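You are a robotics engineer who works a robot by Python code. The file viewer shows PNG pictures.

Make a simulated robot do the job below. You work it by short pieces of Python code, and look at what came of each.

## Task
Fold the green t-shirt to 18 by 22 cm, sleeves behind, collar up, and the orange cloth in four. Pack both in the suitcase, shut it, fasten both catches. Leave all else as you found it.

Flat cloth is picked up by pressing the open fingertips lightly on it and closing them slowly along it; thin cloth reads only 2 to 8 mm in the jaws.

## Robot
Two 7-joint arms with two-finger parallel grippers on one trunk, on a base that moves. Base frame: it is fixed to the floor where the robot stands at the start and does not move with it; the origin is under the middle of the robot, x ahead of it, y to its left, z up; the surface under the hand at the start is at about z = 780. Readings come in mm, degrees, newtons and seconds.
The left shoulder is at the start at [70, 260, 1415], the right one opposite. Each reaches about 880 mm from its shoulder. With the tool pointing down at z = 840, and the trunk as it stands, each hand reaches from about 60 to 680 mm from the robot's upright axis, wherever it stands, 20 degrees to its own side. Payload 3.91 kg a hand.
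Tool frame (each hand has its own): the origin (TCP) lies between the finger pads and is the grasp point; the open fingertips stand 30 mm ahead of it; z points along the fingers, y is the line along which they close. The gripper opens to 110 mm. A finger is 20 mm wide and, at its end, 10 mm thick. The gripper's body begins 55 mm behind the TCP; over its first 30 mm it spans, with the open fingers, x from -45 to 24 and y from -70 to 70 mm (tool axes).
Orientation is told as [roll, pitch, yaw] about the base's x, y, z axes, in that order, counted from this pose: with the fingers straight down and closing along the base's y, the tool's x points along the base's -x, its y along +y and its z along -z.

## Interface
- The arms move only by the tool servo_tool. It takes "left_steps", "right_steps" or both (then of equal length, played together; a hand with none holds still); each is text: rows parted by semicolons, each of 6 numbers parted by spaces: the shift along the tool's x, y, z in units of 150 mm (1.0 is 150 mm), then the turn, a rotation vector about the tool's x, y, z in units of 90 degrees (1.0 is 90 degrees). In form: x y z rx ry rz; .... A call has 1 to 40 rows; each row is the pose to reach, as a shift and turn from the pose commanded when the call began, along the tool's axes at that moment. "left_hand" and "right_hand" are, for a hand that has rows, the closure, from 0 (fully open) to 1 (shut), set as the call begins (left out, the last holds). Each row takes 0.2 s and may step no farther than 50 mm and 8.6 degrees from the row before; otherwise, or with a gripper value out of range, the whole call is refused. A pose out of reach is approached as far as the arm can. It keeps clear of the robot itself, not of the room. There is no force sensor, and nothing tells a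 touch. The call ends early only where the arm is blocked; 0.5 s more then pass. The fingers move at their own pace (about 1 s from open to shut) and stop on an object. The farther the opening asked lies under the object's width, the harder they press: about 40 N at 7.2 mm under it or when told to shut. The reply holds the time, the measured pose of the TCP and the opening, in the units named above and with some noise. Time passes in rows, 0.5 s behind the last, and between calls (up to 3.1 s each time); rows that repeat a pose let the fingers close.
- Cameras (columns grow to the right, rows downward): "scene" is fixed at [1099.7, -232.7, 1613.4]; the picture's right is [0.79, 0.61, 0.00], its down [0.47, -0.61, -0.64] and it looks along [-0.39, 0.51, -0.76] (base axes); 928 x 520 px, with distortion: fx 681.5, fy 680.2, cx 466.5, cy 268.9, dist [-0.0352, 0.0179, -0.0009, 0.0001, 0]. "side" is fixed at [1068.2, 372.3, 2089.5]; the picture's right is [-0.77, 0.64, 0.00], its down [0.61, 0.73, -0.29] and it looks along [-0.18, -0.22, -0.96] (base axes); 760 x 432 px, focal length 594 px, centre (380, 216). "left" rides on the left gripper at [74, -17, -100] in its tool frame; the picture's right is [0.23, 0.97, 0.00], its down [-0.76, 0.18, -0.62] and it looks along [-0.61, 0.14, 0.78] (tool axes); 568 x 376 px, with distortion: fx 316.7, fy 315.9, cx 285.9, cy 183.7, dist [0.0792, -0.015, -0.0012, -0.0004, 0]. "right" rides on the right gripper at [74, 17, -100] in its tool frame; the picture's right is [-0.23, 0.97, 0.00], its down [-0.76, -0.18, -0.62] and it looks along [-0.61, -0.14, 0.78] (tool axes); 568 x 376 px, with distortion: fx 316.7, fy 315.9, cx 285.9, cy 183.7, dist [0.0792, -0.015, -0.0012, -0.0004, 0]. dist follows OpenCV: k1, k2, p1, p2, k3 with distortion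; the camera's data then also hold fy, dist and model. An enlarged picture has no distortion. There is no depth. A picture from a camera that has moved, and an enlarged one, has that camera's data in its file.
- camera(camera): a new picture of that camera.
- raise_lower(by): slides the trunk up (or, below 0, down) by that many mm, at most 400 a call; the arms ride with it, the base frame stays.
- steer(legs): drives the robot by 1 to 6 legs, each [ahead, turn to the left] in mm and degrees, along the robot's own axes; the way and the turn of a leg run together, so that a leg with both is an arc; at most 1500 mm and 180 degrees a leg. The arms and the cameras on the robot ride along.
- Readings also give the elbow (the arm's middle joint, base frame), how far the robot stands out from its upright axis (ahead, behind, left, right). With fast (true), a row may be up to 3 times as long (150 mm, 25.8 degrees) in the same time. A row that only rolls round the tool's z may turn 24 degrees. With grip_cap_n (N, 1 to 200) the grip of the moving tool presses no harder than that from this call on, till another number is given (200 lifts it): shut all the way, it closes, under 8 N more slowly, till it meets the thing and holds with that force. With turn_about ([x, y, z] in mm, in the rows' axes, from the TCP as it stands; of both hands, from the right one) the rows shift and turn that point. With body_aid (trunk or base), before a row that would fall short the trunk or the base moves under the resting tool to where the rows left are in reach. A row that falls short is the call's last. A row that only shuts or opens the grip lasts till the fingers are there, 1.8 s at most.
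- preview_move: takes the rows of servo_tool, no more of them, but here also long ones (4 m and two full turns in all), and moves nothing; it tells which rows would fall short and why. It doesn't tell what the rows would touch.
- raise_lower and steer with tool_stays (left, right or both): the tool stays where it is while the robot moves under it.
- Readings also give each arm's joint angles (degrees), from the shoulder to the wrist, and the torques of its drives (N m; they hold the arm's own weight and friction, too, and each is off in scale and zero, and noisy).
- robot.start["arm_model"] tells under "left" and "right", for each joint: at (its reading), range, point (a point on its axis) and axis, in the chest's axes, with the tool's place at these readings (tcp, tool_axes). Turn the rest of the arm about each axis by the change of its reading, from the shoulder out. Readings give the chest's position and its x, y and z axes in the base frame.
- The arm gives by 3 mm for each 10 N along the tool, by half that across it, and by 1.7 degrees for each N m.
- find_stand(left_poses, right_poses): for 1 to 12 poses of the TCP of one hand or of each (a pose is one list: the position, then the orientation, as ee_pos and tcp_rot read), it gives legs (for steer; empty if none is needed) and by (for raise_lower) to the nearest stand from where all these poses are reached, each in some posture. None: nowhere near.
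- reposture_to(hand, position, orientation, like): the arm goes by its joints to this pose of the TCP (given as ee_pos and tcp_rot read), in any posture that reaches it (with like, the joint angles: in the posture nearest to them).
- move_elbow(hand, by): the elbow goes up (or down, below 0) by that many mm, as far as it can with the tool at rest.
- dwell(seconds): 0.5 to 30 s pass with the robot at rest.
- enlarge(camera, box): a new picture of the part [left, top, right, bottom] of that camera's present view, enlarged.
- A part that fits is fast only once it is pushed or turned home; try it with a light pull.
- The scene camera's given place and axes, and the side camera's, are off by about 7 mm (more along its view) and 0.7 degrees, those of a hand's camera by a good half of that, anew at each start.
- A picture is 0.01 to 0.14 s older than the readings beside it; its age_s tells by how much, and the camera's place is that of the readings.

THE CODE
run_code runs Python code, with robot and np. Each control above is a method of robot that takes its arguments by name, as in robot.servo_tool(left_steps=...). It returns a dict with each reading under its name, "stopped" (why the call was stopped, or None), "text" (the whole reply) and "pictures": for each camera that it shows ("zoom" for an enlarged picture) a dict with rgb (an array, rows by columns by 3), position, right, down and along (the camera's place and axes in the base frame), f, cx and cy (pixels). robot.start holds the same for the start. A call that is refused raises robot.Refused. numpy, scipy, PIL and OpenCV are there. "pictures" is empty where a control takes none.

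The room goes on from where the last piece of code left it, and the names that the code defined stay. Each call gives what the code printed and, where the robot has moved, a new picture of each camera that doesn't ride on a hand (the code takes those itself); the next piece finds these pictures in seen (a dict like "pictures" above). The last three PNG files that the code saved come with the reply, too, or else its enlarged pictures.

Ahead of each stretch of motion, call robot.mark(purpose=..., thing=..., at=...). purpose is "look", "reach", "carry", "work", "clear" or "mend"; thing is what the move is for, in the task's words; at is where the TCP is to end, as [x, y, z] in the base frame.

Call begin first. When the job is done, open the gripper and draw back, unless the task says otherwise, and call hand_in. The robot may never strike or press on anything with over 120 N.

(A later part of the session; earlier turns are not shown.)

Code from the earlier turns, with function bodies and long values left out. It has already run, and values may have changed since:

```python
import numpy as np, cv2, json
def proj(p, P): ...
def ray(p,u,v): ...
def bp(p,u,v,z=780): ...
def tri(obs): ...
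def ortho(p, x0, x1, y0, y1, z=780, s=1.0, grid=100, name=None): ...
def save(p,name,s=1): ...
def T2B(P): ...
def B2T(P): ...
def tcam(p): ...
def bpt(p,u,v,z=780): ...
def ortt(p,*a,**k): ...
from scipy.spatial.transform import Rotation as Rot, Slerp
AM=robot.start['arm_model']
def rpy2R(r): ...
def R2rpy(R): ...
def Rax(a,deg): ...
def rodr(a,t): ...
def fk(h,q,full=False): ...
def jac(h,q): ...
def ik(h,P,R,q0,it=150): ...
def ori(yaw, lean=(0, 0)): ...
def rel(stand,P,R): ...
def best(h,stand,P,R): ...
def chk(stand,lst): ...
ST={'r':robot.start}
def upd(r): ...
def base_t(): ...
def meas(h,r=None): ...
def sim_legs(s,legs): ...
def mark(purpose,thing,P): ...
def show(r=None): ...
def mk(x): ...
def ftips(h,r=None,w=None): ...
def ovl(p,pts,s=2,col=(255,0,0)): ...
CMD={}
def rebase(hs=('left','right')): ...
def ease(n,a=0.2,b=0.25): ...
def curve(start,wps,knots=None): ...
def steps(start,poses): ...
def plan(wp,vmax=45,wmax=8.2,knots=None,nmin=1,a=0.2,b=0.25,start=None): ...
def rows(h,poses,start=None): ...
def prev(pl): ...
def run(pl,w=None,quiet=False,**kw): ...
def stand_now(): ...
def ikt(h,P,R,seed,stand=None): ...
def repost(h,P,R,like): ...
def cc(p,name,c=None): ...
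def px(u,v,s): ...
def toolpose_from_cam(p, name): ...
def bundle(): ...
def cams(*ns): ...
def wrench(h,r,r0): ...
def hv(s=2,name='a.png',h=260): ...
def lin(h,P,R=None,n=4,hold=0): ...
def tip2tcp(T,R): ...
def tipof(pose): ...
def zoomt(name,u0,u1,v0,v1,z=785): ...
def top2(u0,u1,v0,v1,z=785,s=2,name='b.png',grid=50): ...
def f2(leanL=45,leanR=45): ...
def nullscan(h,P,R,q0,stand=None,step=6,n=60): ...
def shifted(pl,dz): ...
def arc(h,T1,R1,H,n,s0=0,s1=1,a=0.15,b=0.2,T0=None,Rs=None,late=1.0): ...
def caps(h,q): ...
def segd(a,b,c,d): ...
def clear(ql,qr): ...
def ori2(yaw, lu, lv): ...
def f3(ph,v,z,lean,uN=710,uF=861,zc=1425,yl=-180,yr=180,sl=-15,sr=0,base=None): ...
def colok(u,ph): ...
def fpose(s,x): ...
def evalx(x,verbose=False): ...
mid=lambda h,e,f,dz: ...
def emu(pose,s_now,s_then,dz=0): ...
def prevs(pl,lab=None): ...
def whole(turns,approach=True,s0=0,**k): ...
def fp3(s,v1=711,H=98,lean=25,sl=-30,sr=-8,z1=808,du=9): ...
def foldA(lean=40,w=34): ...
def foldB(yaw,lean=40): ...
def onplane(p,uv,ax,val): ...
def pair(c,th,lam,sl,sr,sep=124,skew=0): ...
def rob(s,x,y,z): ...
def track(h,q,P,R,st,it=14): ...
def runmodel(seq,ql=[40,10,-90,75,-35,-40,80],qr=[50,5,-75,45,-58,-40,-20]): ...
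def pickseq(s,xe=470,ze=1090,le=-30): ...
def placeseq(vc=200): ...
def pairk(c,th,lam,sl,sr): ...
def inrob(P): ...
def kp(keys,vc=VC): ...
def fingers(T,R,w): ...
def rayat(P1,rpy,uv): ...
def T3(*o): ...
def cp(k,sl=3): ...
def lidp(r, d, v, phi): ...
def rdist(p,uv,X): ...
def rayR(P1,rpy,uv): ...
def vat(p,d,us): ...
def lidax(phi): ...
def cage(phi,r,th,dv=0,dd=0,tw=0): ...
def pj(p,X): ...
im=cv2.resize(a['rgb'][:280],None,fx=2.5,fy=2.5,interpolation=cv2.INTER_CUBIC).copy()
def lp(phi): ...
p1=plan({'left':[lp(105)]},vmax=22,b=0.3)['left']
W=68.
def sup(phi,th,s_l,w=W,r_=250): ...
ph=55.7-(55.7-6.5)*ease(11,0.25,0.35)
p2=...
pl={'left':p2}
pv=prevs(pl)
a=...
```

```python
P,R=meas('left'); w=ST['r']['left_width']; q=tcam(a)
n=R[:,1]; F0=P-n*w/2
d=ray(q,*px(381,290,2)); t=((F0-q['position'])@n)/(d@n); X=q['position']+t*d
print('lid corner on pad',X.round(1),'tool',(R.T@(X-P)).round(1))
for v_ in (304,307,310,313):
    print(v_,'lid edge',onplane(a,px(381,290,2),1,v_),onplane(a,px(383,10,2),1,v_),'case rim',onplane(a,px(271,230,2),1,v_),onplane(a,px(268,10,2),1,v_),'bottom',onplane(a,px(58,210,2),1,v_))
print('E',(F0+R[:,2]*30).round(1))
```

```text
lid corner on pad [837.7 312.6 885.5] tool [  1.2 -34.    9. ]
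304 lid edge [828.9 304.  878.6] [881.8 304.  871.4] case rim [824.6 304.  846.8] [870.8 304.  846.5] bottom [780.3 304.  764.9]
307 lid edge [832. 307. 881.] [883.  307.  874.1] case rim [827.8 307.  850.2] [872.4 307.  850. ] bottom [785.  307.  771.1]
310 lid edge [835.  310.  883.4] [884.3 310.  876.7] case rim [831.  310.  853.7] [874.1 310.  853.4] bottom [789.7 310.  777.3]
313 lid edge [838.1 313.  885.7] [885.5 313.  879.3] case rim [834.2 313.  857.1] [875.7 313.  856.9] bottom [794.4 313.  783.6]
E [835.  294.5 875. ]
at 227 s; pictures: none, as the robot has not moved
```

```python
s=stand_now(); r=ST['r']
def hp(h,corner,psi,yaw=180,az=-0.8):
    # corner: upper/far corner of the fingertips
    R=Rax([0,0,1],az)@ori2(yaw,-(90-psi),0)
    up=R[:,0]*(1 if yaw==180 else -1)
    return tip2tcp(np.array(corner,float)-up*10,R)
def inter(p0,p1,n=6,dz=0):
    g=Slerp([0,1],Rot.from_matrix([p0[1],p1[1]]))
    return [(p0[0]+(p1[0]-p0[0])*f+[0,0,dz*np.sin(np.pi*f)],g(f).as_matrix()) for f in np.linspace(0,1,n+1)[1:]]
for psi in (35,45):
  for yr in (180,0):
    L=inter(CMD['left'],hp('left',(715,228,825),psi),4,40)+[hp('left',(742,228,820),psi),hp('left',(772,228,875),psi)]
    Rr=inter(CMD['right'],hp('right',(715,-14,825),psi,yr),4,0)+[hp('right',(742,-14,820),psi,yr),hp('right',(772,-14,875),psi,yr)]
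    print(psi,yr,prevs({'left':L,'right':Rr}))
    runmodel([(i,{'left':L[i],'right':Rr[i]},s) for i in range(len(L))],r['left_joint angles'],r['right_joint angles'])
```

```text
35 180 [('left', [3, 4, 5, 6], 'joint 5, 7 at its end (1 is at t', '9.0'), ('right', [3, 4, 5, 6], 'joint 3, 5 at its end (1 is at t', '43.0')]
0 [  51.   65. -110.  125.    3.  -22.  -51.] 19 [  87.   23. -125.  126.  -64.  -44.   75.] 18 (345, 'body', 'body')
1 [ 27.  53. -99. 134.  34. -57. -93.] 10 [  80.    1. -140.  124.  -80.  -63.   87.] 4 (227, 'body', 'j5')
2 [ -20.   16.  -55.  128.   69.  -46. -180.] -8 [  63.  -19. -162.  113. -120.  -70.  123.] -36 (124, 'body', 'j5')
3 [ -22.    4.  -62.  104.   81.  -18. -183.] -11 [  46.  -30. -188.   97. -128.  -70.  124.] -44 (64, 'j6', 'j5')
4 [ -18.    6.  -62.  103.   81.  -22. -181.] -9 [  51.  -26. -177.   93. -121.  -78.  106.] -37 (49, 'j6', 'j5')
5 [ -20.    2.  -54.  115.   79.  -24. -197.] -25 [  61.  -29. -175.  105. -122.  -74.  111.] -38 (54, 'j6', 'j5')
35 0 [('left', [3, 4, 5, 6], 'joint 5, 7 at its end (1 is at t', '9.0')]
0 [  51.   65. -110.  125.    3.  -22.  -51.] 19 [  76.   42. -110.  126.  -51.  -39.   87.] 18 (355, 'body', 'body')
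1 [ 27.  53. -99. 134.  34. -57. -93.] 10 [  54.   45. -102.  126.  -23.  -57.   71.] 18 (262, 'body', 'body')
2 [ -20.   16.  -55.  128.   69.  -46. -180.] -8 [ 26.  39. -97. 120.  40. -56.  23.] 24 (172, 'body', 'body')
3 [ -22.    4.  -62.  104.   81.  -18. -183.] -11 [  3.  27. -81. 108.  55. -37.  13.] 25 (89, 'body', 'body')
4 [ -18.    6.  -62.  103.   81.  -22. -181.] -9 [  3.  25. -76. 105.  49. -37.  15.] 25 (89, 'body', 'body')
5 [ -20.    2.  -54.  115.   79.  -24. -197.] -25 [  4.  23. -70. 113.  49. -46.   6.] 25 (89, 'body', 'body')
45 180 [('left', [3, 4, 5, 6], 'joint 5, 7 at its end (1 is at t', '13.0'), ('right', [4, 5, 6], 'joint 3, 5 at its end (1 is at t', '49.0')]
0 [  53.   65. -110.  125.   -1.  -19.  -47.] 19 [  87.   26. -123.  125.  -63.  -40.   70.] 19 (347, 'body', 'body')
1 [  38.   56. -103.  135.   11.  -57.  -67.] 9 [  80.   12. -131.  125.  -71.  -58.   65.] 13 (245, 'body', 'body')
2 [ -22.   10.  -45.  131.   68.  -57. -191.] -19 [  71.   -5. -143.  119.  -88.  -72.   71.] -4 (150, 'body', 'j5')
3 [ -23.    2.  -57.  111.   81.  -29. -193.] -21 [  64.   -3. -145.  112.  -68.  -87.   22.] 2 (88, 'body', 'body')
4 [ -18.    4.  -57.  110.   81.  -33. -191.] -19 [  72.   -9. -157.  110.  -34.  -81.    4.] -10 (88, 'body', 'body')
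5 [ -21.   -4.  -46.  121.   80.  -34. -211.] -39 [  76.    3. -143.  117.  -32.  -79.  -15.] 4 (88, 'body', 'body')
45 0 [('left', [3, 4, 5, 6], 'joint 7 at its end (1 is at the ', '15.0')]
0 [  53.   65. -110.  125.   -1.  -19.  -47.] 19 [  79.   39. -112.  125.  -53.  -37.   92.] 19 (353, 'body', 'body')
1 [  38.   56. -103.  135.   11.  -57.  -67.] 9 [  63.   40. -106.  125.  -41.  -55.   93.] 19 (261, 'body', 'body')
2 [ -22.   10.  -45.  131.   68.  -57. -191.] -19 [  40.   39. -105.  122.   17.  -66.   52.] 22 (171, 'body', 'body')
3 [ -23.    2.  -57.  111.   81.  -29. -193.] -21 [ 13.  28. -91. 112.  59. -54.  16.] 25 (90, 'body', 'body')
4 [ -18.    4.  -57.  110.   81.  -33. -191.] -19 [ 13.  26. -85. 109.  49. -55.  21.] 25 (90, 'body', 'body')
5 [ -21.   -4.  -46.  121.   80.  -34. -211.] -39 [ 14.  24. -79. 116.  53. -63.  10.] 25 (90, 'body', 'body')
at 227 s; pictures: scene, side
```

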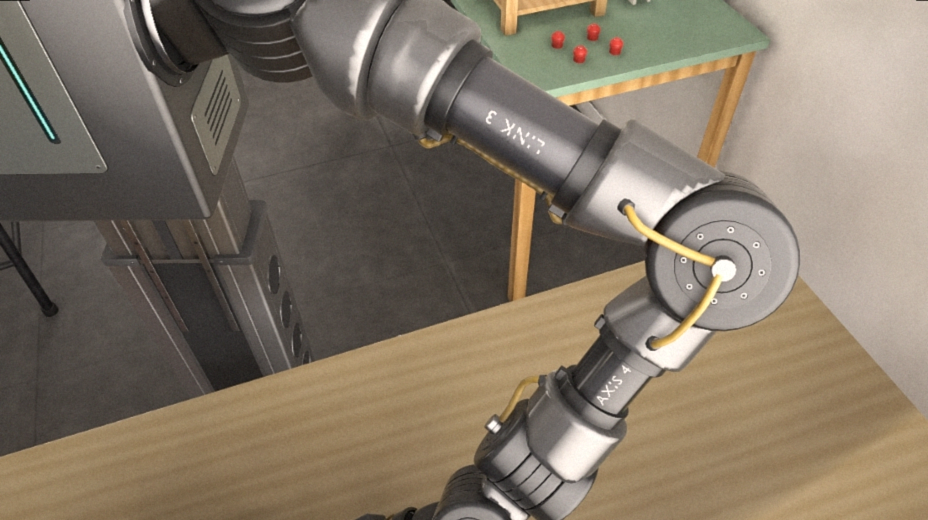

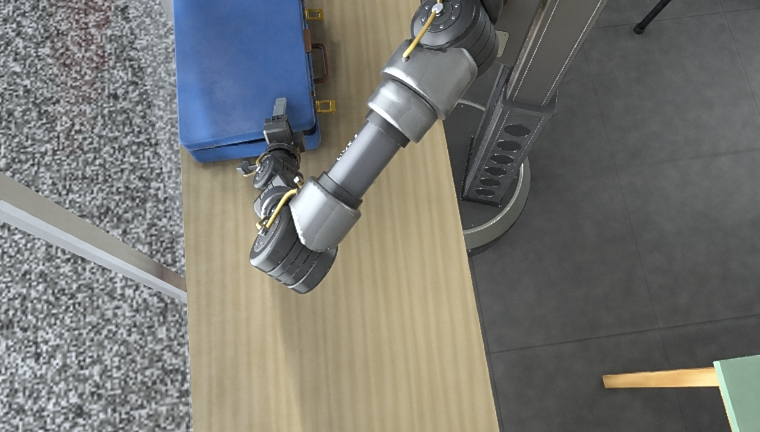

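```python
def hq(h,corner,psi,az=-0.8):
    yaw=-90 if h=='left' else 90
    R=Rax([0,0,1],az)@ori2(yaw,-(90-psi),0)
    up=R[:,1]*np.sign(R[2,1])
    return tip2tcp(np.array(corner,float)-up*10,R)
for psi,al,ar in ((35,-0.8,-0.8),(35,-15,-0.8),(40,-20,8)):
    L=inter(CMD['left'],hq('left',(715,228,825),psi,al),4,40)+[hq('left',(742,228,820),psi,al),hq('left',(772,228,875),psi,al)]
    Rr=inter(CMD['right'],hq('right',(715,-14,825),psi,ar),4,0)+[hq('right',(742,-14,820),psi,ar),hq('right',(772,-14,875),psi,ar)]
    print(psi,al,ar,prevs({'left':L,'right':Rr}))
    runmodel([(i,{'left':L[i],'right':Rr[i]},s) for i in range(len(L))],r['left_joint angles'],r['right_joint angles'])
print(np.round(AM['left']['range']))
```

```text
35 -0.8 -0.8 ok
0 [  41.   65. -108.  122.   21.  -14.  -41.] 22 [  81.   34. -117.  127.  -57.  -44.   79.] 17 (374, 'body', 'body')
1 [ 12.  52. -93. 130.  51. -35. -66.] 14 [  64.   34. -110.  126.  -47.  -68.   60.] 18 (301, 'body', 'body')
2 [-24.  21. -55. 124.  56. -30. -96.] 20 [  71.    1. -145.  119.  -70.  -85.  120.] 2 (206, 'body', 'j5')
3 [-29.  -1. -50. 105.  68. -13. -96.] 9 [  56.    1. -141.  106.  -72. -102.  111.] 6 (107, 'j6', 'j6')
4 [-26.   0. -48. 104.  67. -16. -95.] 10 [  59.   -5. -147.  102.  -75.  -96.  121.] 0 (95, 'j6', 'j5')
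5 [ -25.   -2.  -46.  116.   70.  -22. -109.] 8 [  67.    1. -138.  112.  -69.  -94.  107.] 9 (108, 'j6', 'j6')
35 -15 -0.8 ok
0 [  42.   65. -109.  121.   18.  -10.  -41.] 23 [  81.   34. -117.  127.  -57.  -44.   79.] 17 (378, 'body', 'body')
1 [  20.   56. -100.  129.   43.  -31.  -59.] 15 [  64.   34. -110.  126.  -47.  -68.   60.] 18 (309, 'body', 'body')
2 [-14.  35. -68. 125.  56. -32. -86.] 19 [  71.    1. -145.  119.  -70.  -85.  120.] 2 (218, 'body', 'j5')
3 [-29.  10. -53. 111.  59. -18. -95.] 20 [  56.    1. -141.  106.  -72. -102.  111.] 6 (152, 'body', 'j5')
4 [-26.  11. -51. 109.  57. -21. -93.] 21 [  59.   -5. -147.  102.  -75.  -96.  121.] 0 (139, 'j6', 'j5')
5 [ -25.   10.  -48.  121.   59.  -29. -105.] 20 [  67.    1. -138.  112.  -69.  -94.  107.] 9 (153, 'j6', 'j6')
40 -20 8 ok
0 [  44.   66. -109.  121.   15.  -10.  -39.] 23 [  81.   36. -115.  126.  -56.  -42.   74.] 18 (382, 'body', 'body')
1 [  24.   58. -101.  129.   37.  -32.  -54.] 15 [  64.   37. -109.  126.  -43.  -62.   50.] 18 (316, 'body', 'body')
2 [ -8.  39. -74. 127.  55. -39. -82.] 17 [  40.   38. -111.  121.   36.  -64.  -34.] 23 (246, 'body', 'body')
3 [-27.  14. -54. 115.  58. -27. -97.] 24 [  21.   33. -101.  111.   51.  -46.  -63.] 25 (177, 'body', 'body')
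4 [-24.  15. -51. 114.  55. -30. -95.] 25 [ 21.  32. -95. 108.  43. -46. -59.] 25 (177, 'body', 'body')
5 [ -24.   12.  -47.  125.   57.  -39. -107.] 19 [ 24.  32. -90. 116.  39. -55. -60.] 25 (177, 'body', 'body')
[[ -66.  170.]
 [ -23.  147.]
 [-147.  147.]
 [   2.  144.]
 [ -84.   84.]
 [-115.  115.]
 [-172.  172.]]
at 227 s; pictures: scene, side
```

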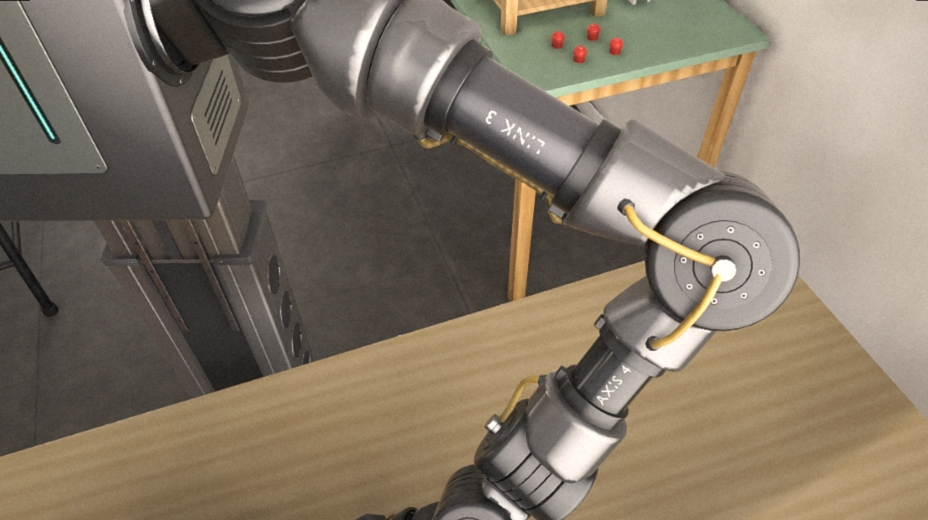

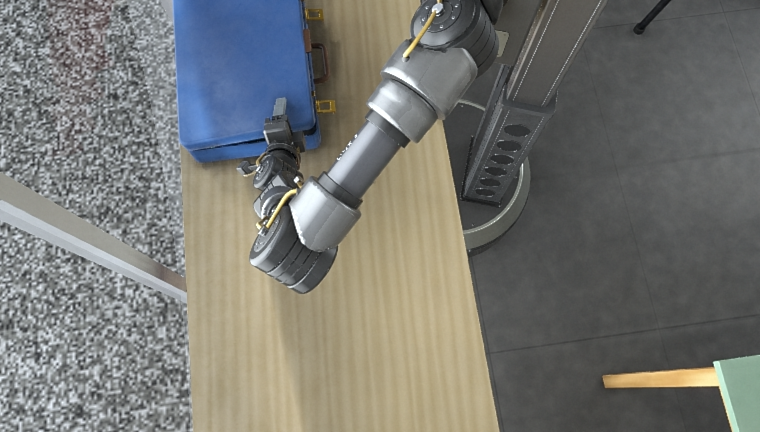

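```python
P,R=CMD['left']; Pm,Rm=meas('left'); E0=Pm-Rm[:,1]*W/2+Rm[:,2]*30
print(E0.round(1))
Es=[(-15,18),(-11,15.5),(-7,14),(-4,12),(-1,8),(2,4.5),(6,2),(12,1),(24,4),(44,12),(62,22)]
p2=[(P+np.array([0.1*i,312.5+dv-E0[1],855+dz-E0[2]]),R) for i,(dv,dz) in enumerate(Es)]
pl={'left':p2}
pv=prevs(pl); print(pv)
if pv=='ok':
    run(pl)
    a,b=hv()
    A=cc(robot.enlarge(camera='side',box=[160,0,350,170])['pictures']['zoom'],'side'); save(A['rgb'],'c.png',2)
```

```text
[835.  294.5 875.1]
ok
t 229.4 stopped None base [390.  195.1 -19.7] chest z 1355.1
  left [841.  382.8 922.3] rpy [ 59.7  -6.5 179.1] w 68.0 q [62, 72, -123, 104, 6, 27, -41] elb [ 774.  707. 1271.]
  right [ 734.6 -170.   994.1] rpy [-9.7 -6.1 70.7] w 30.4 q [89, 39, -112, 121, -63, -21, 78] elb [ 587. -381. 1336.]
   err left [-1.2 -1.2  0.9] tq [8.01, 8.64, 4.18, 2.84, 1.09, 0.56, -0.04]
at 229 s; pictures: scene, side, a.png, c.png
```

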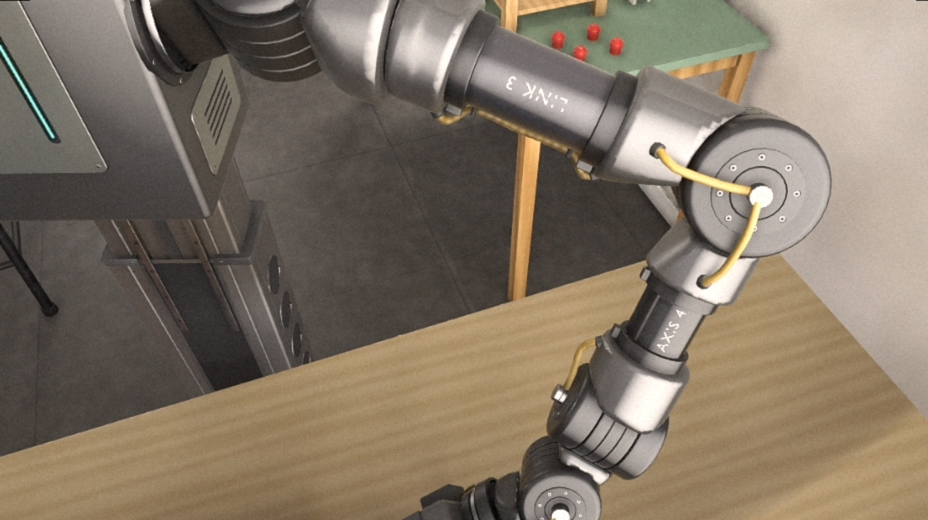

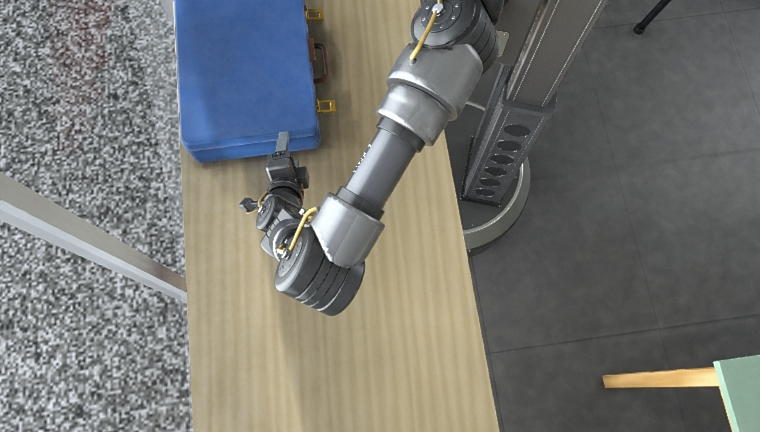

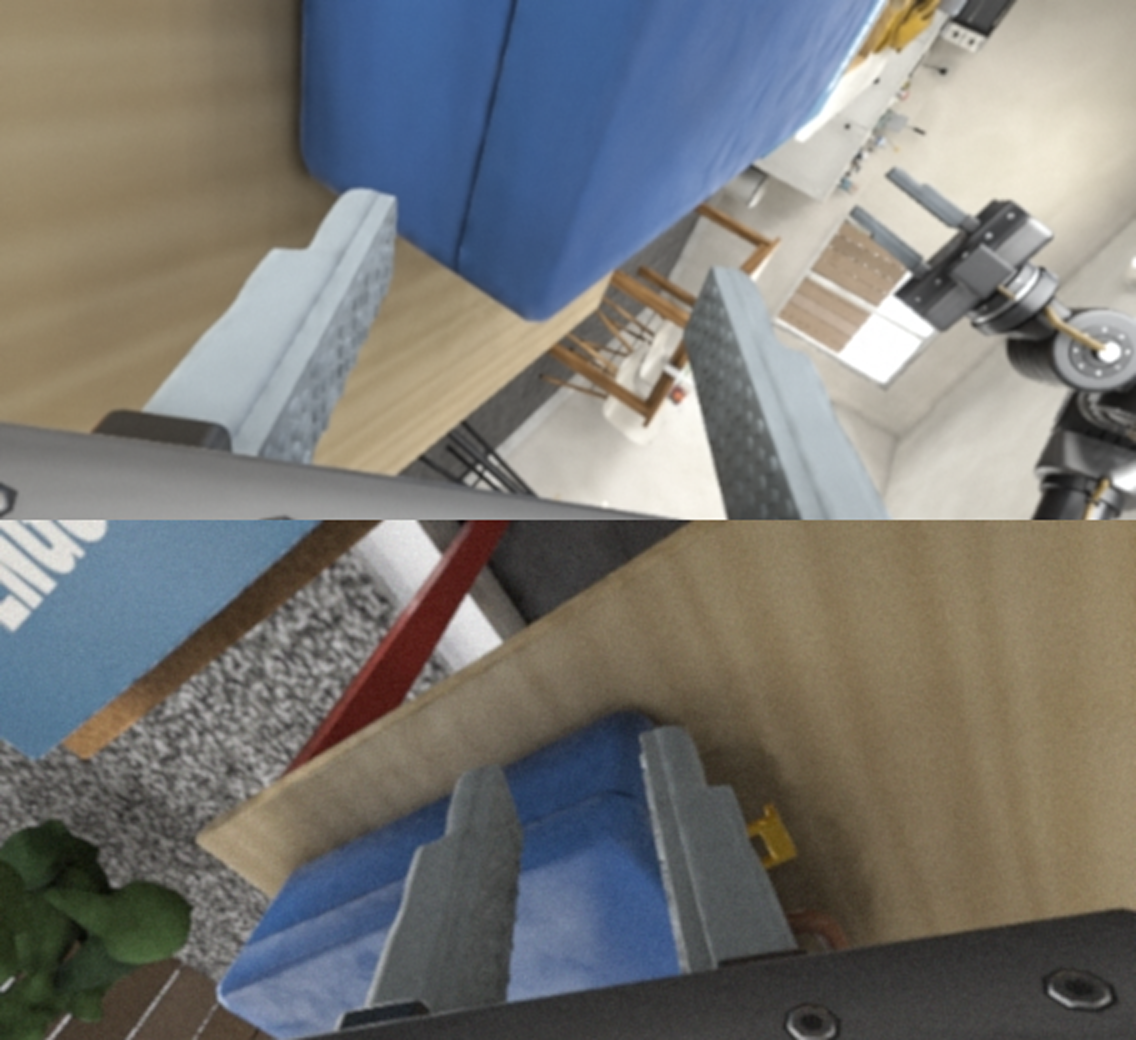

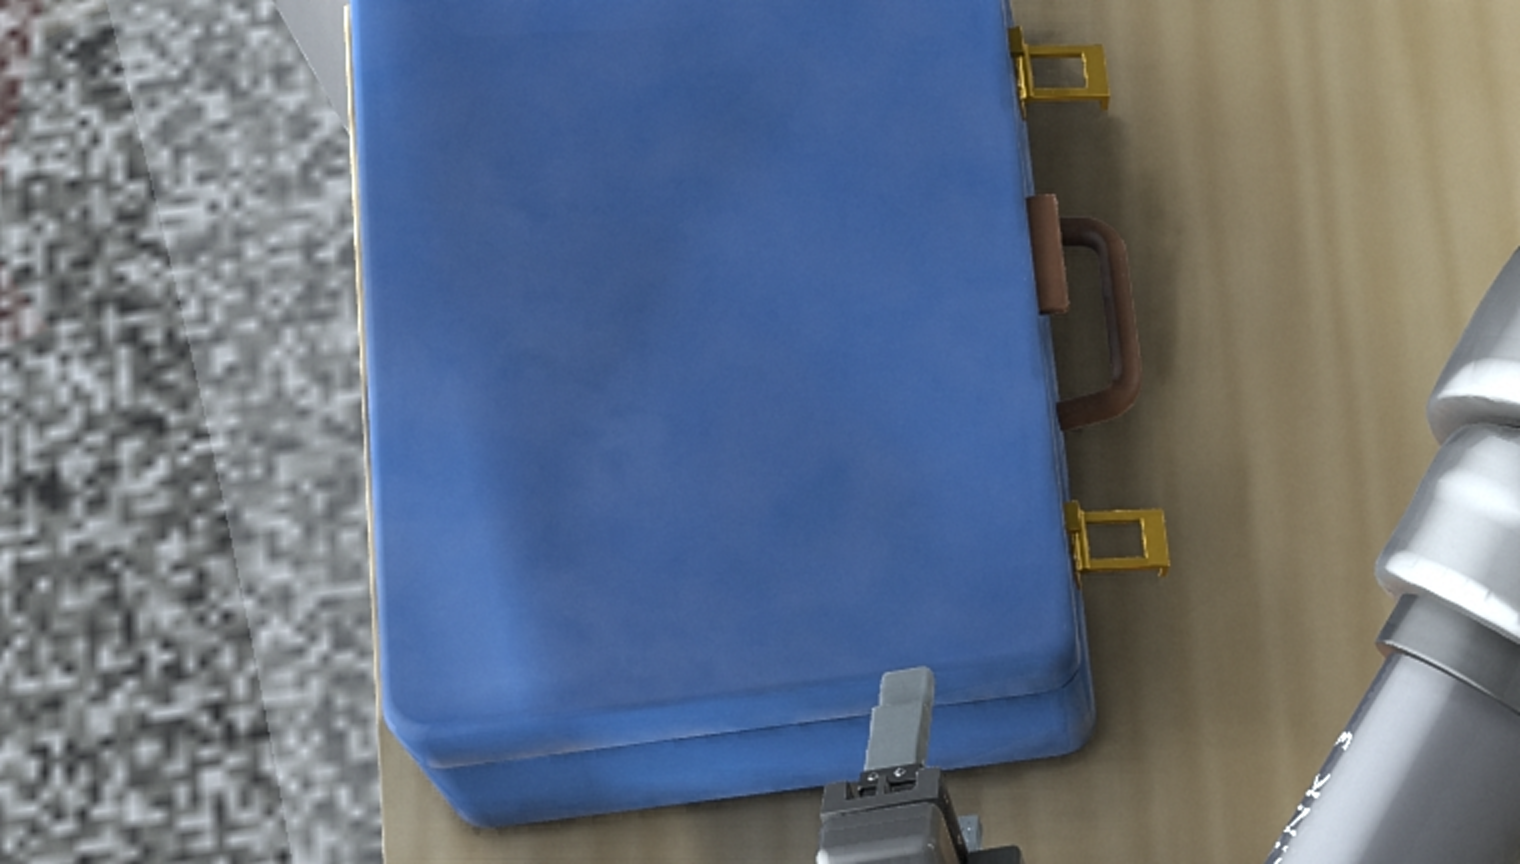

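```python
s=stand_now(); r=ST['r']
PSI=36; AL=-12; AR=6
Le=hq('left',(703,232,836),PSI,AL); Re=hq('right',(703,-20,836),PSI,AR)
sl=lambda h,e,f: Slerp([0,1],Rot.from_matrix([CMD[h][1],e[1]]))(f).as_matrix()
Lk=[tip2tcp((765,352,888),sl('left',Le,0.3)),tip2tcp((712,296,853),sl('left',Le,0.68)),Le]
Rk=[tip2tcp((728,-135,915),ori2(84,-22,-12)),tip2tcp((710,-75,862),Rax([0,0,1],10)@ori2(90,-40,-6)),Re]
pl=plan({'left':Lk,'right':Rk},knots=[0,.33,.68,1])
pv=prevs(pl); print(pv,len(pl['left']))
runmodel([(i,{h:pl[h][i] for h in pl},s) for i in range(0,len(pl['left']),2)],r['left_joint angles'],r['right_joint angles'])
# clearance of the left hand to the case box
def boxd(p): return np.linalg.norm(np.maximum(np.maximum(np.array([733,-100,780])-p,p-np.array([1085,314,895])),0))
pts=np.array([[x,y,z] for x in(-10,10) for y in(-25,25) for z in(30,)]+[[x,y,z] for x in(-45,24) for y in(-70,0,70) for z in(-55,-85)])
for h in pl:
    c=np.array([[74,-17 if h=='left' else 17,-100]])
    print(h,[round(min(boxd(p[0]+p[1]@q_) for q_ in pts)) for p in pl[h]],[round(boxd(p[0]+p[1]@c[0])) for p in pl[h]],round(min((p[0]+p[1]@q_)[2] for p in pl[h] for q_ in pts)))
```

```text
ok 13
0 [  49.   74. -109.  106.    3.   24.  -43.] 25 [  90.   39. -116.  122.  -58.  -23.   76.] 22 (416, 'up', 'up')
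2 [  35.   76. -104.  115.   15.   10.  -44.] 25 [  81.   44. -112.  123.  -51.  -30.   63.] 21 (416, 'up', 'up')
4 [  19.   72. -102.  122.   33.   -5.  -51.] 22 [  68.   48. -106.  124.  -39.  -39.   42.] 20 (416, 'up', 'up')
6 [ -1.  58. -92. 125.  52. -19. -65.] 19 [  51.   49. -101.  124.  -15.  -51.    7.] 20 (393, 'body', 'body')
8 [-23.  37. -66. 123.  56. -24. -83.] 21 [ 32.  46. -99. 122.  23. -52. -37.] 22 (304, 'body', 'body')
10 [-32.  16. -53. 117.  57. -20. -95.] 25 [ 16.  38. -93. 116.  47. -45. -64.] 25 (221, 'body', 'body')
12 [-32.   7. -51. 113.  61. -17. -99.] 17 [  7.  34. -86. 113.  49. -38. -73.] 25 (175, 'j6', 'j6')
left [44, 42, 36, 30, 22, 6, 2, 1, 8, 14, 17, 19, 19] [176, 179, 183, 183, 180, 167, 148, 135, 128, 126, 128, 131, 134] 808
right [78, 68, 54, 41, 33, 13, 0, 1, 6, 11, 16, 19, 20] [233, 223, 209, 195, 180, 164, 150, 138, 132, 132, 136, 140, 143] 808
at 229 s; pictures: scene, side
```

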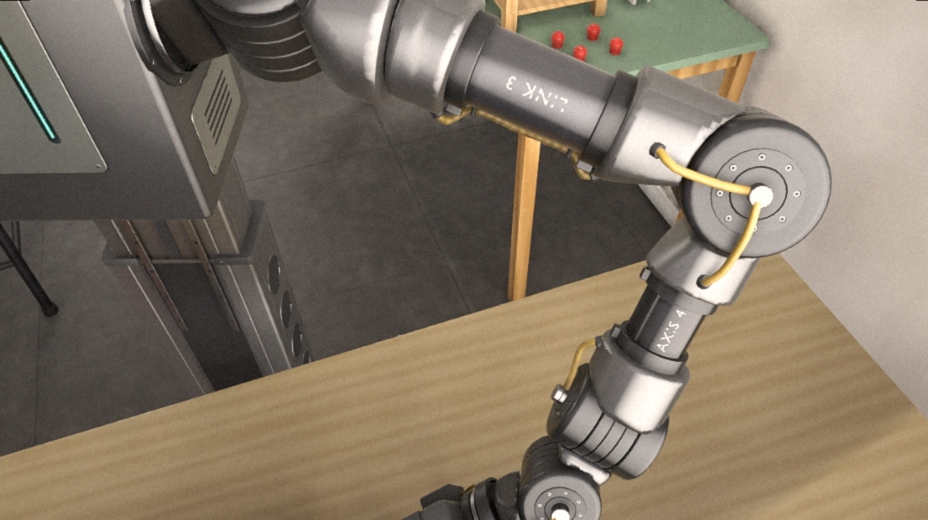

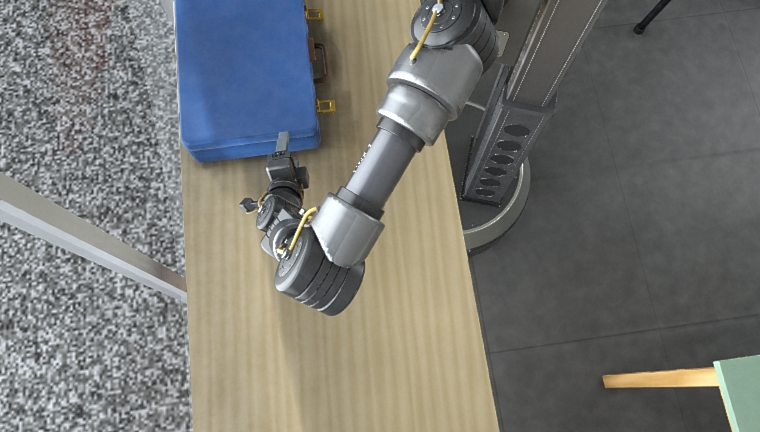

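```python
mark('reach','both catches',Le[0])
run(pl,w=0,grip_cap_n=20)
a,b=hv()
A=cc(robot.enlarge(camera='side',box=[270,0,390,125])['pictures']['zoom'],'side'); save(A['rgb'],'c.png',2)
```

```text
t 232.6 stopped None base [390.  195.1 -19.7] chest z 1355.7
  left [671.4 238.  846.1] rpy [  53.9   -0.1 -102.2] w 0.0 q [-18, 15, -73, 111, 83, -24, -94] elb [466. 516. 998.]
  right [672.4 -24.5 845.3] rpy [-54.    0.2  95.9] w 0.0 q [22, 33, -109, 112, 64, -42, -67] elb [ 415. -281. 1043.]
   err left [-2.1 -0.3  0.6] tq [-3.99, 0.33, -2.63, 6.24, -0.18, 0.56, -0.15]
   err right [-0.7 -1.4 -0.2] tq [5.76, 2.64, 3.07, 7.48, 0.66, 0.68, -0.14]
at 233 s; pictures: scene, side, a.png, c.png
```

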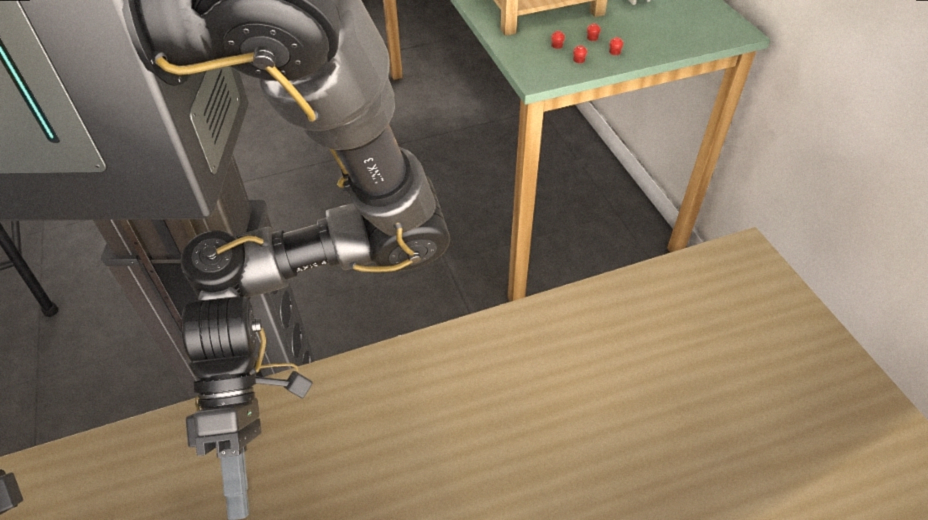

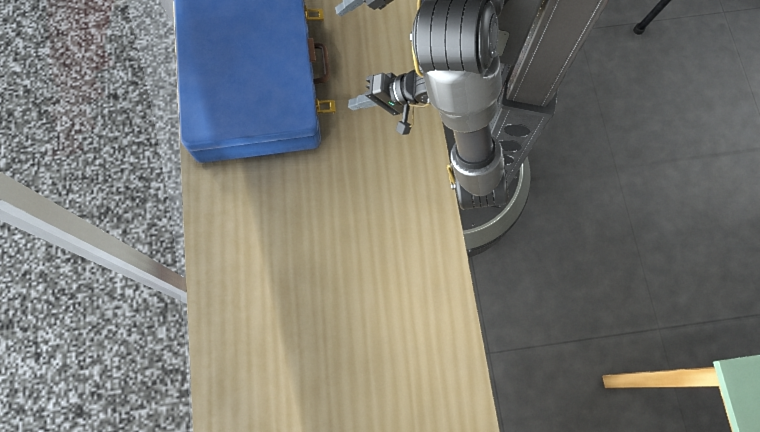

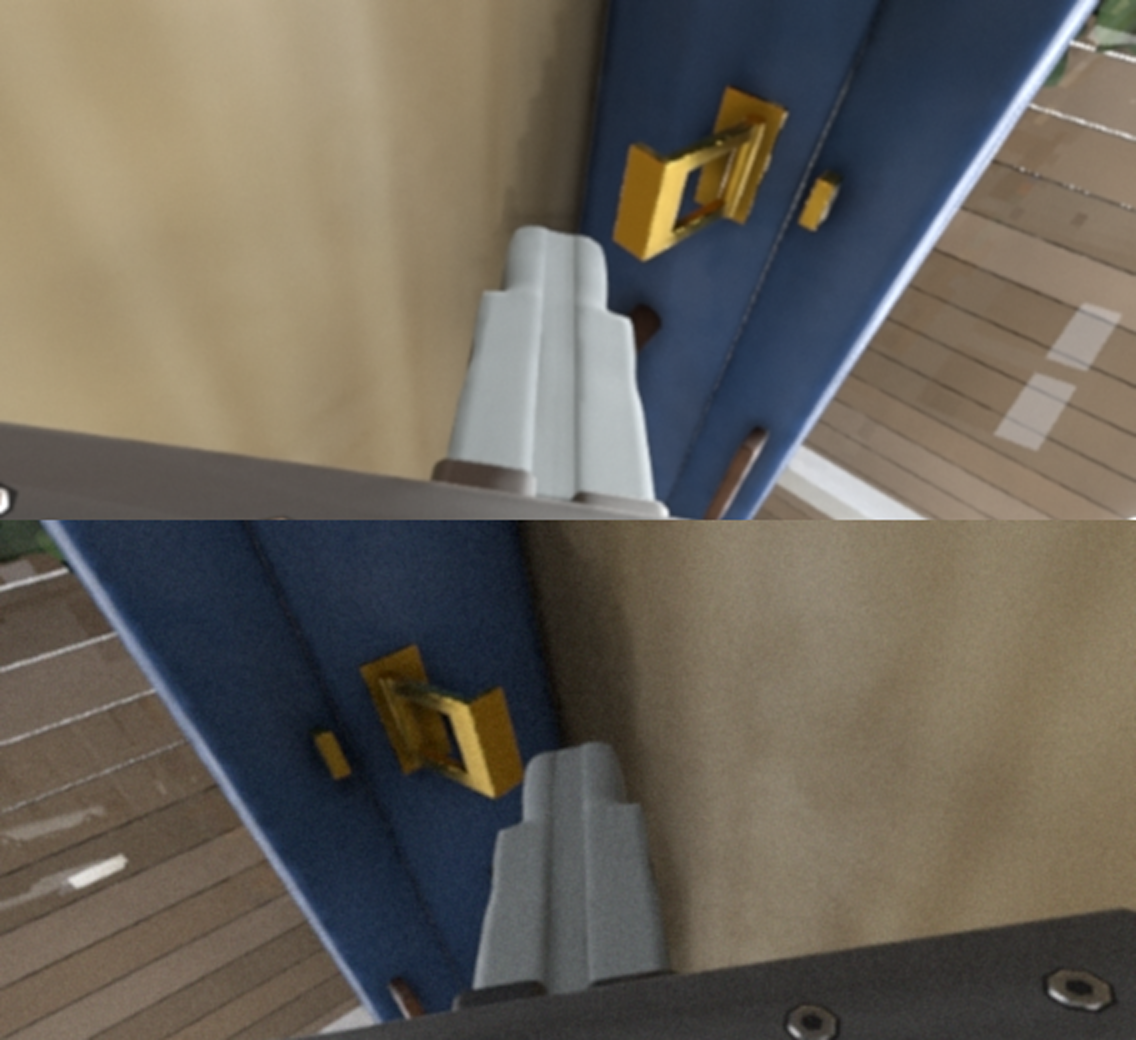

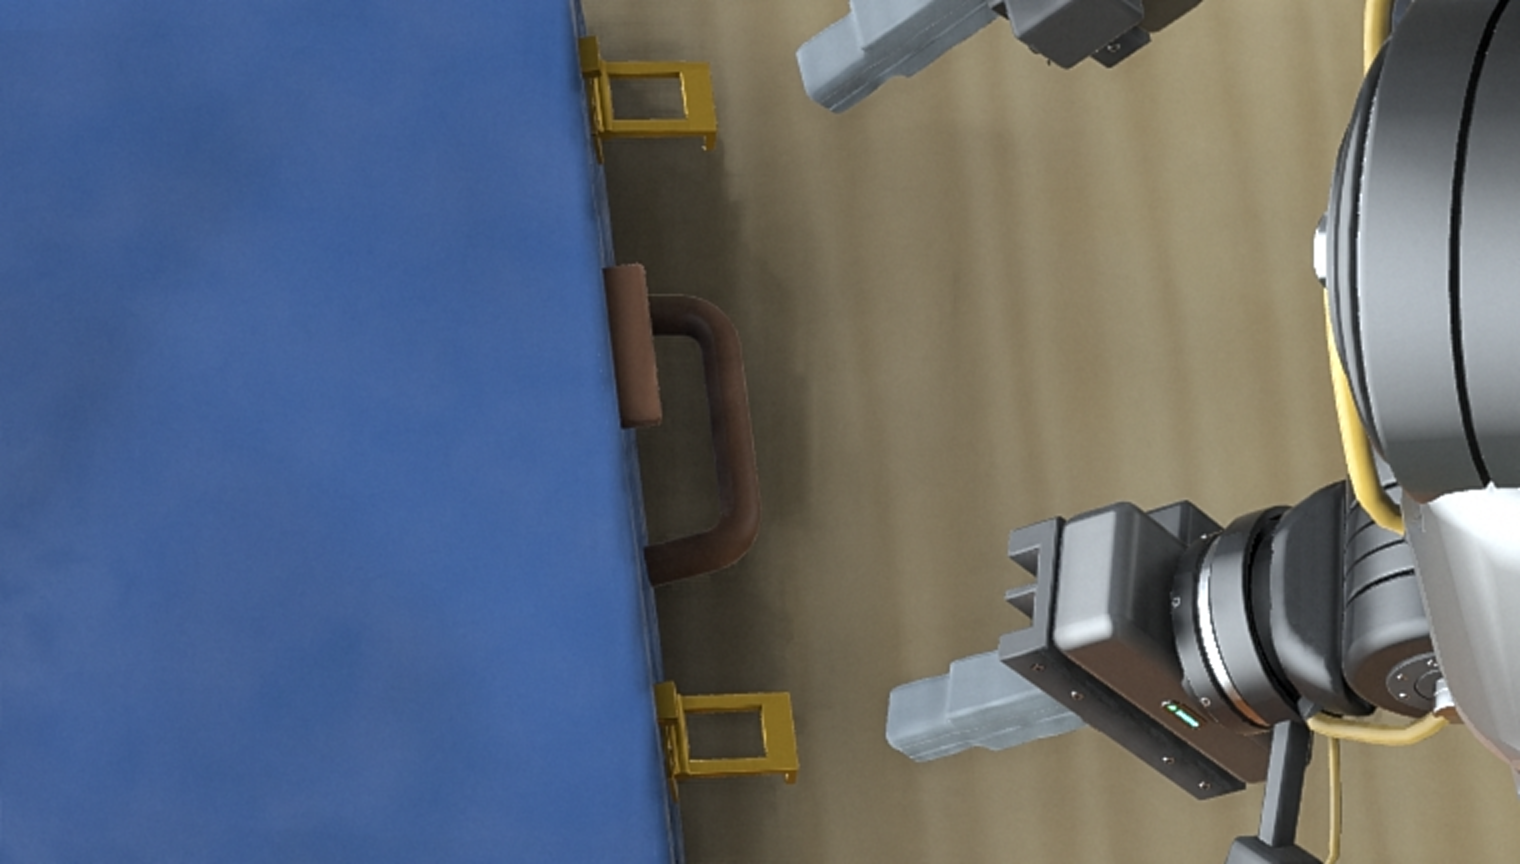

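```python
B=lambda u,v:(b,u,v-520,2)
print('L tip top left',T3((a,665,162,2),(A,797,763,2)))
print('L tip top right',T3((a,643,261,2),(A,789,692,2)))
print('L lip bottom left',T3((a,630,146,2),(A,796,782,2)))
print('L hinge left top',T3((a,765,125,2),(A,680,765,2)))
print('L peg',T3((a,833,181,2),(A,676,722,2)),T3((a,816,231,2),(A,672,683,2)))
print('R tip top right',T3(B(468,704),(A,709,61,2)))
print('R tip top left',T3(B(493,797),(A,716,131,2)))
print('R lip bottom left',T3(B(523,775),(A,715,149,2)))
print('R hinge right top',T3(B(385,680),(A,603,62,2)))
print('R peg',T3(B(316,737),(A,595,37,2)),T3(B(335,780),(A,598,72,2)))
for h in CMD: print(h,tipof(meas(h)).round(1))
print('finger L',T3((a,600,240,2),(A,888,742,2)),'finger R',T3(B(530,757),(A,796,47,2)))
for h in CMD:
    P,R=meas(h); up=R[:,1]*np.sign(R[2,1]); print(h,(P+R[:,2]*30+up*10+R[:,0]*10).round(1))
```

```text
L tip top left (array([736.4, 242.6, 831.2]), array([3.7, 3.7]))
L tip top right (array([736.1, 213.8, 831.2]), array([1.9, 1.9]))
L lip bottom left (array([737.4, 242.9, 819.8]), array([2.7, 2.7]))
L hinge left top (array([775. , 242.3, 839.9]), array([3.1, 3.1]))
L peg (array([773.5, 237.3, 863.1]), array([2.1, 2.1])) (array([773.2, 222.9, 864.6]), array([1.4, 1.4]))
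R tip top right (array([736. , -35.2, 834.2]), array([3.2, 3.2]))
R tip top left (array([736.2,  -6.2, 834.8]), array([2.9, 2.9]))
R lip bottom left (array([737.5,  -7. , 823.2]), array([2.9, 2.9]))
R hinge right top (array([773.4, -33.9, 841.4]), array([3.3, 3.3]))
R peg (array([774.1, -26.4, 866. ]), array([3.1, 3.1])) (array([774.3, -12. , 866.6]), array([2.9, 2.9]))
left [695.1 232.8 828.4]
right [696.5 -22.1 827.7]
finger L (array([705. , 238.9, 834.3]), array([2.5, 2.5])) finger R (array([703.9, -34.3, 837.4]), array([3.8, 3.8]))
left [703.  241.3 836.5]
right [703.4 -31.4 835.8]
at 233 s; pictures: none, as the robot has not moved
```

```python
for vv in (243,246):
    print('L',vv,'tip top',onplane(a,px(665,162,2),1,vv),'lip',onplane(a,px(630,146,2),1,vv),onplane(a,px(642,143,2),1,vv),'hinge',onplane(a,px(757,128,2),1,vv),'plate',onplane(a,px(786,110,2),1,vv+4),onplane(a,px(728,88,2),1,vv+4),'peg',onplane(a,px(833,181,2),1,vv-8),onplane(a,px(815,177,2),1,vv-8),'seam',onplane(a,px(800,200,2),1,vv-12))
for vv in (-35,-32):
    f=lambda u,v,o=0: onplane(b,px(u,v-520,2),1,vv+o)
    print('R',vv,'tip top',f(468,704),'lip',f(501,687),'hinge',f(392,683),'plate',f(361,667,-4),f(416,645,-4),'peg',f(316,737,8),f(331,731,8))
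P,R=meas('left'); up=R[:,1]*np.sign(R[2,1]); print((pj(a,P+R[:,2]*30+up*10+R[:,0]*10)+.5)*2,(pj(a,P+R[:,2]*30-up*10+R[:,0]*10)+.5)*2)
P,R=meas('right'); up=R[:,1]*np.sign(R[2,1]); print((pj(b,P+R[:,2]*30+up*10+R[:,0]*10)+.5)*2+[0,520],(pj(b,P+R[:,2]*30-up*10+R[:,0]*10)+.5)*2+[0,520])
```

```text
L 243 tip top [742.  243.  827.6] lip [741.6 243.  816.8] [745.3 243.  818.2] hinge [776.7 243.  836.5] plate [784.2 247.  840.2] [783.2 247.  822.1] peg [781.9 235.  860.8] [780.1 235.  856.2] seam [773.  231.  856.5]
L 246 tip top [737.2 246.  829.8] lip [736.8 246.  819.5] [740.3 246.  820.8] hinge [770.6 246.  838.4] plate [777.6 250.  842.2] [776.6 250.  824.7] peg [776.2 238.  861.8] [774.4 238.  857.3] seam [767.8 234.  857.6]
R -35 tip top [730.3 -35.  834.3] lip [730.9 -35.  824. ] hinge [759.8 -35.  841.7] plate [767.6 -39.  845.8] [766.9 -39.  829. ] peg [766.4 -27.  865.2] [766.  -27.  860.9]
R -32 tip top [736.3 -32.  831.8] lip [736.9 -32.  821. ] hinge [767.  -32.  839.5] plate [775.7 -36.  843.7] [774.9 -36.  826.1] peg [773.2 -24.  864.2] [772.8 -24.  859.7]
[604.06451214 251.41730847] [514.83881161 232.3602494 ]
[525.97942976 757.0172168 ] [613.04537849 738.22671177]
at 233 s; pictures: none, as the robot has not moved
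```

```python
HH={'left':np.array([773.5,836.]),'right':np.array([775.5,837.])}; VV={'left':237.,'right':-23.}; AZ={'left':AL,'right':AR}
bk=np.array([-np.cos(np.radians(PSI)),np.sin(np.radians(PSI))])
def Cpt(h,al,s_=9):
    c,sn=np.cos(np.radians(al)),np.sin(np.radians(al)); t=np.array([-c,sn]); m=np.array([sn,c])
    return HH[h]+np.interp(al,[25,47],[38,35])*t-9*m-s_*bk
def hc(h,C): return hq(h,(C[0],VV[h],C[1]),PSI,AZ[h])
pl1=plan({h:[hc(h,HH[h]+[-54,-16]),hc(h,Cpt(h,-10)+[0,-5])] for h in CMD},vmax=14,b=0.1,knots=[0,.5,1])
als=[-8,2,14,27,40,52,62,70,75]
pl={h:pl1[h]+[hc(h,Cpt(h,al)) for al in als] for h in CMD}
print([Cpt('left',al).round(1).tolist() for al in [-10]+als+[90]])
pv=prevs(pl); print(pv,len(pl['left']))
if pv=='ok':
    mark('work','both catches',pl['left'][-1][0])
    run(pl)
    a,b=hv()
    A=cc(robot.enlarge(camera='side',box=[270,0,390,125])['pictures']['zoom'],'side'); save(A['rgb'],'c.png',2)
```

```text
[[744.9, 815.2], [744.4, 816.5], [742.5, 823.0], [741.7, 831.2], [743.1, 839.8], [747.5, 846.9], [752.1, 852.7], [756.4, 857.4], [760.4, 860.5], [763.0, 862.2], [771.8, 865.7]]
ok 14
t 235.8 stopped None base [390.  195.1 -19.7] chest z 1354.7
  left [732.2 242.7 872.3] rpy [  53.9   -0.  -102.2] w 0.0 q [-22, 12, -55, 119, 69, -29, -102] elb [ 446.  510. 1000.]
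  right [734.5 -26.4 873.2] rpy [-54.    0.1  95.9] w 0.0 q [30, 32, -105, 112, 54, -50, -60] elb [ 459. -290. 1058.]
   err left [-1.3 -0.6  0.6] tq [-3.1, 1.19, -1.61, 5.96, -0.34, 0.88, -0.14]
   err right [-0.6 -0.2  0.5] tq [9.77, 2.41, 4.9, 7.32, 0.63, 0.53, -0.05]
at 236 s; pictures: scene, side, a.png, c.png
```

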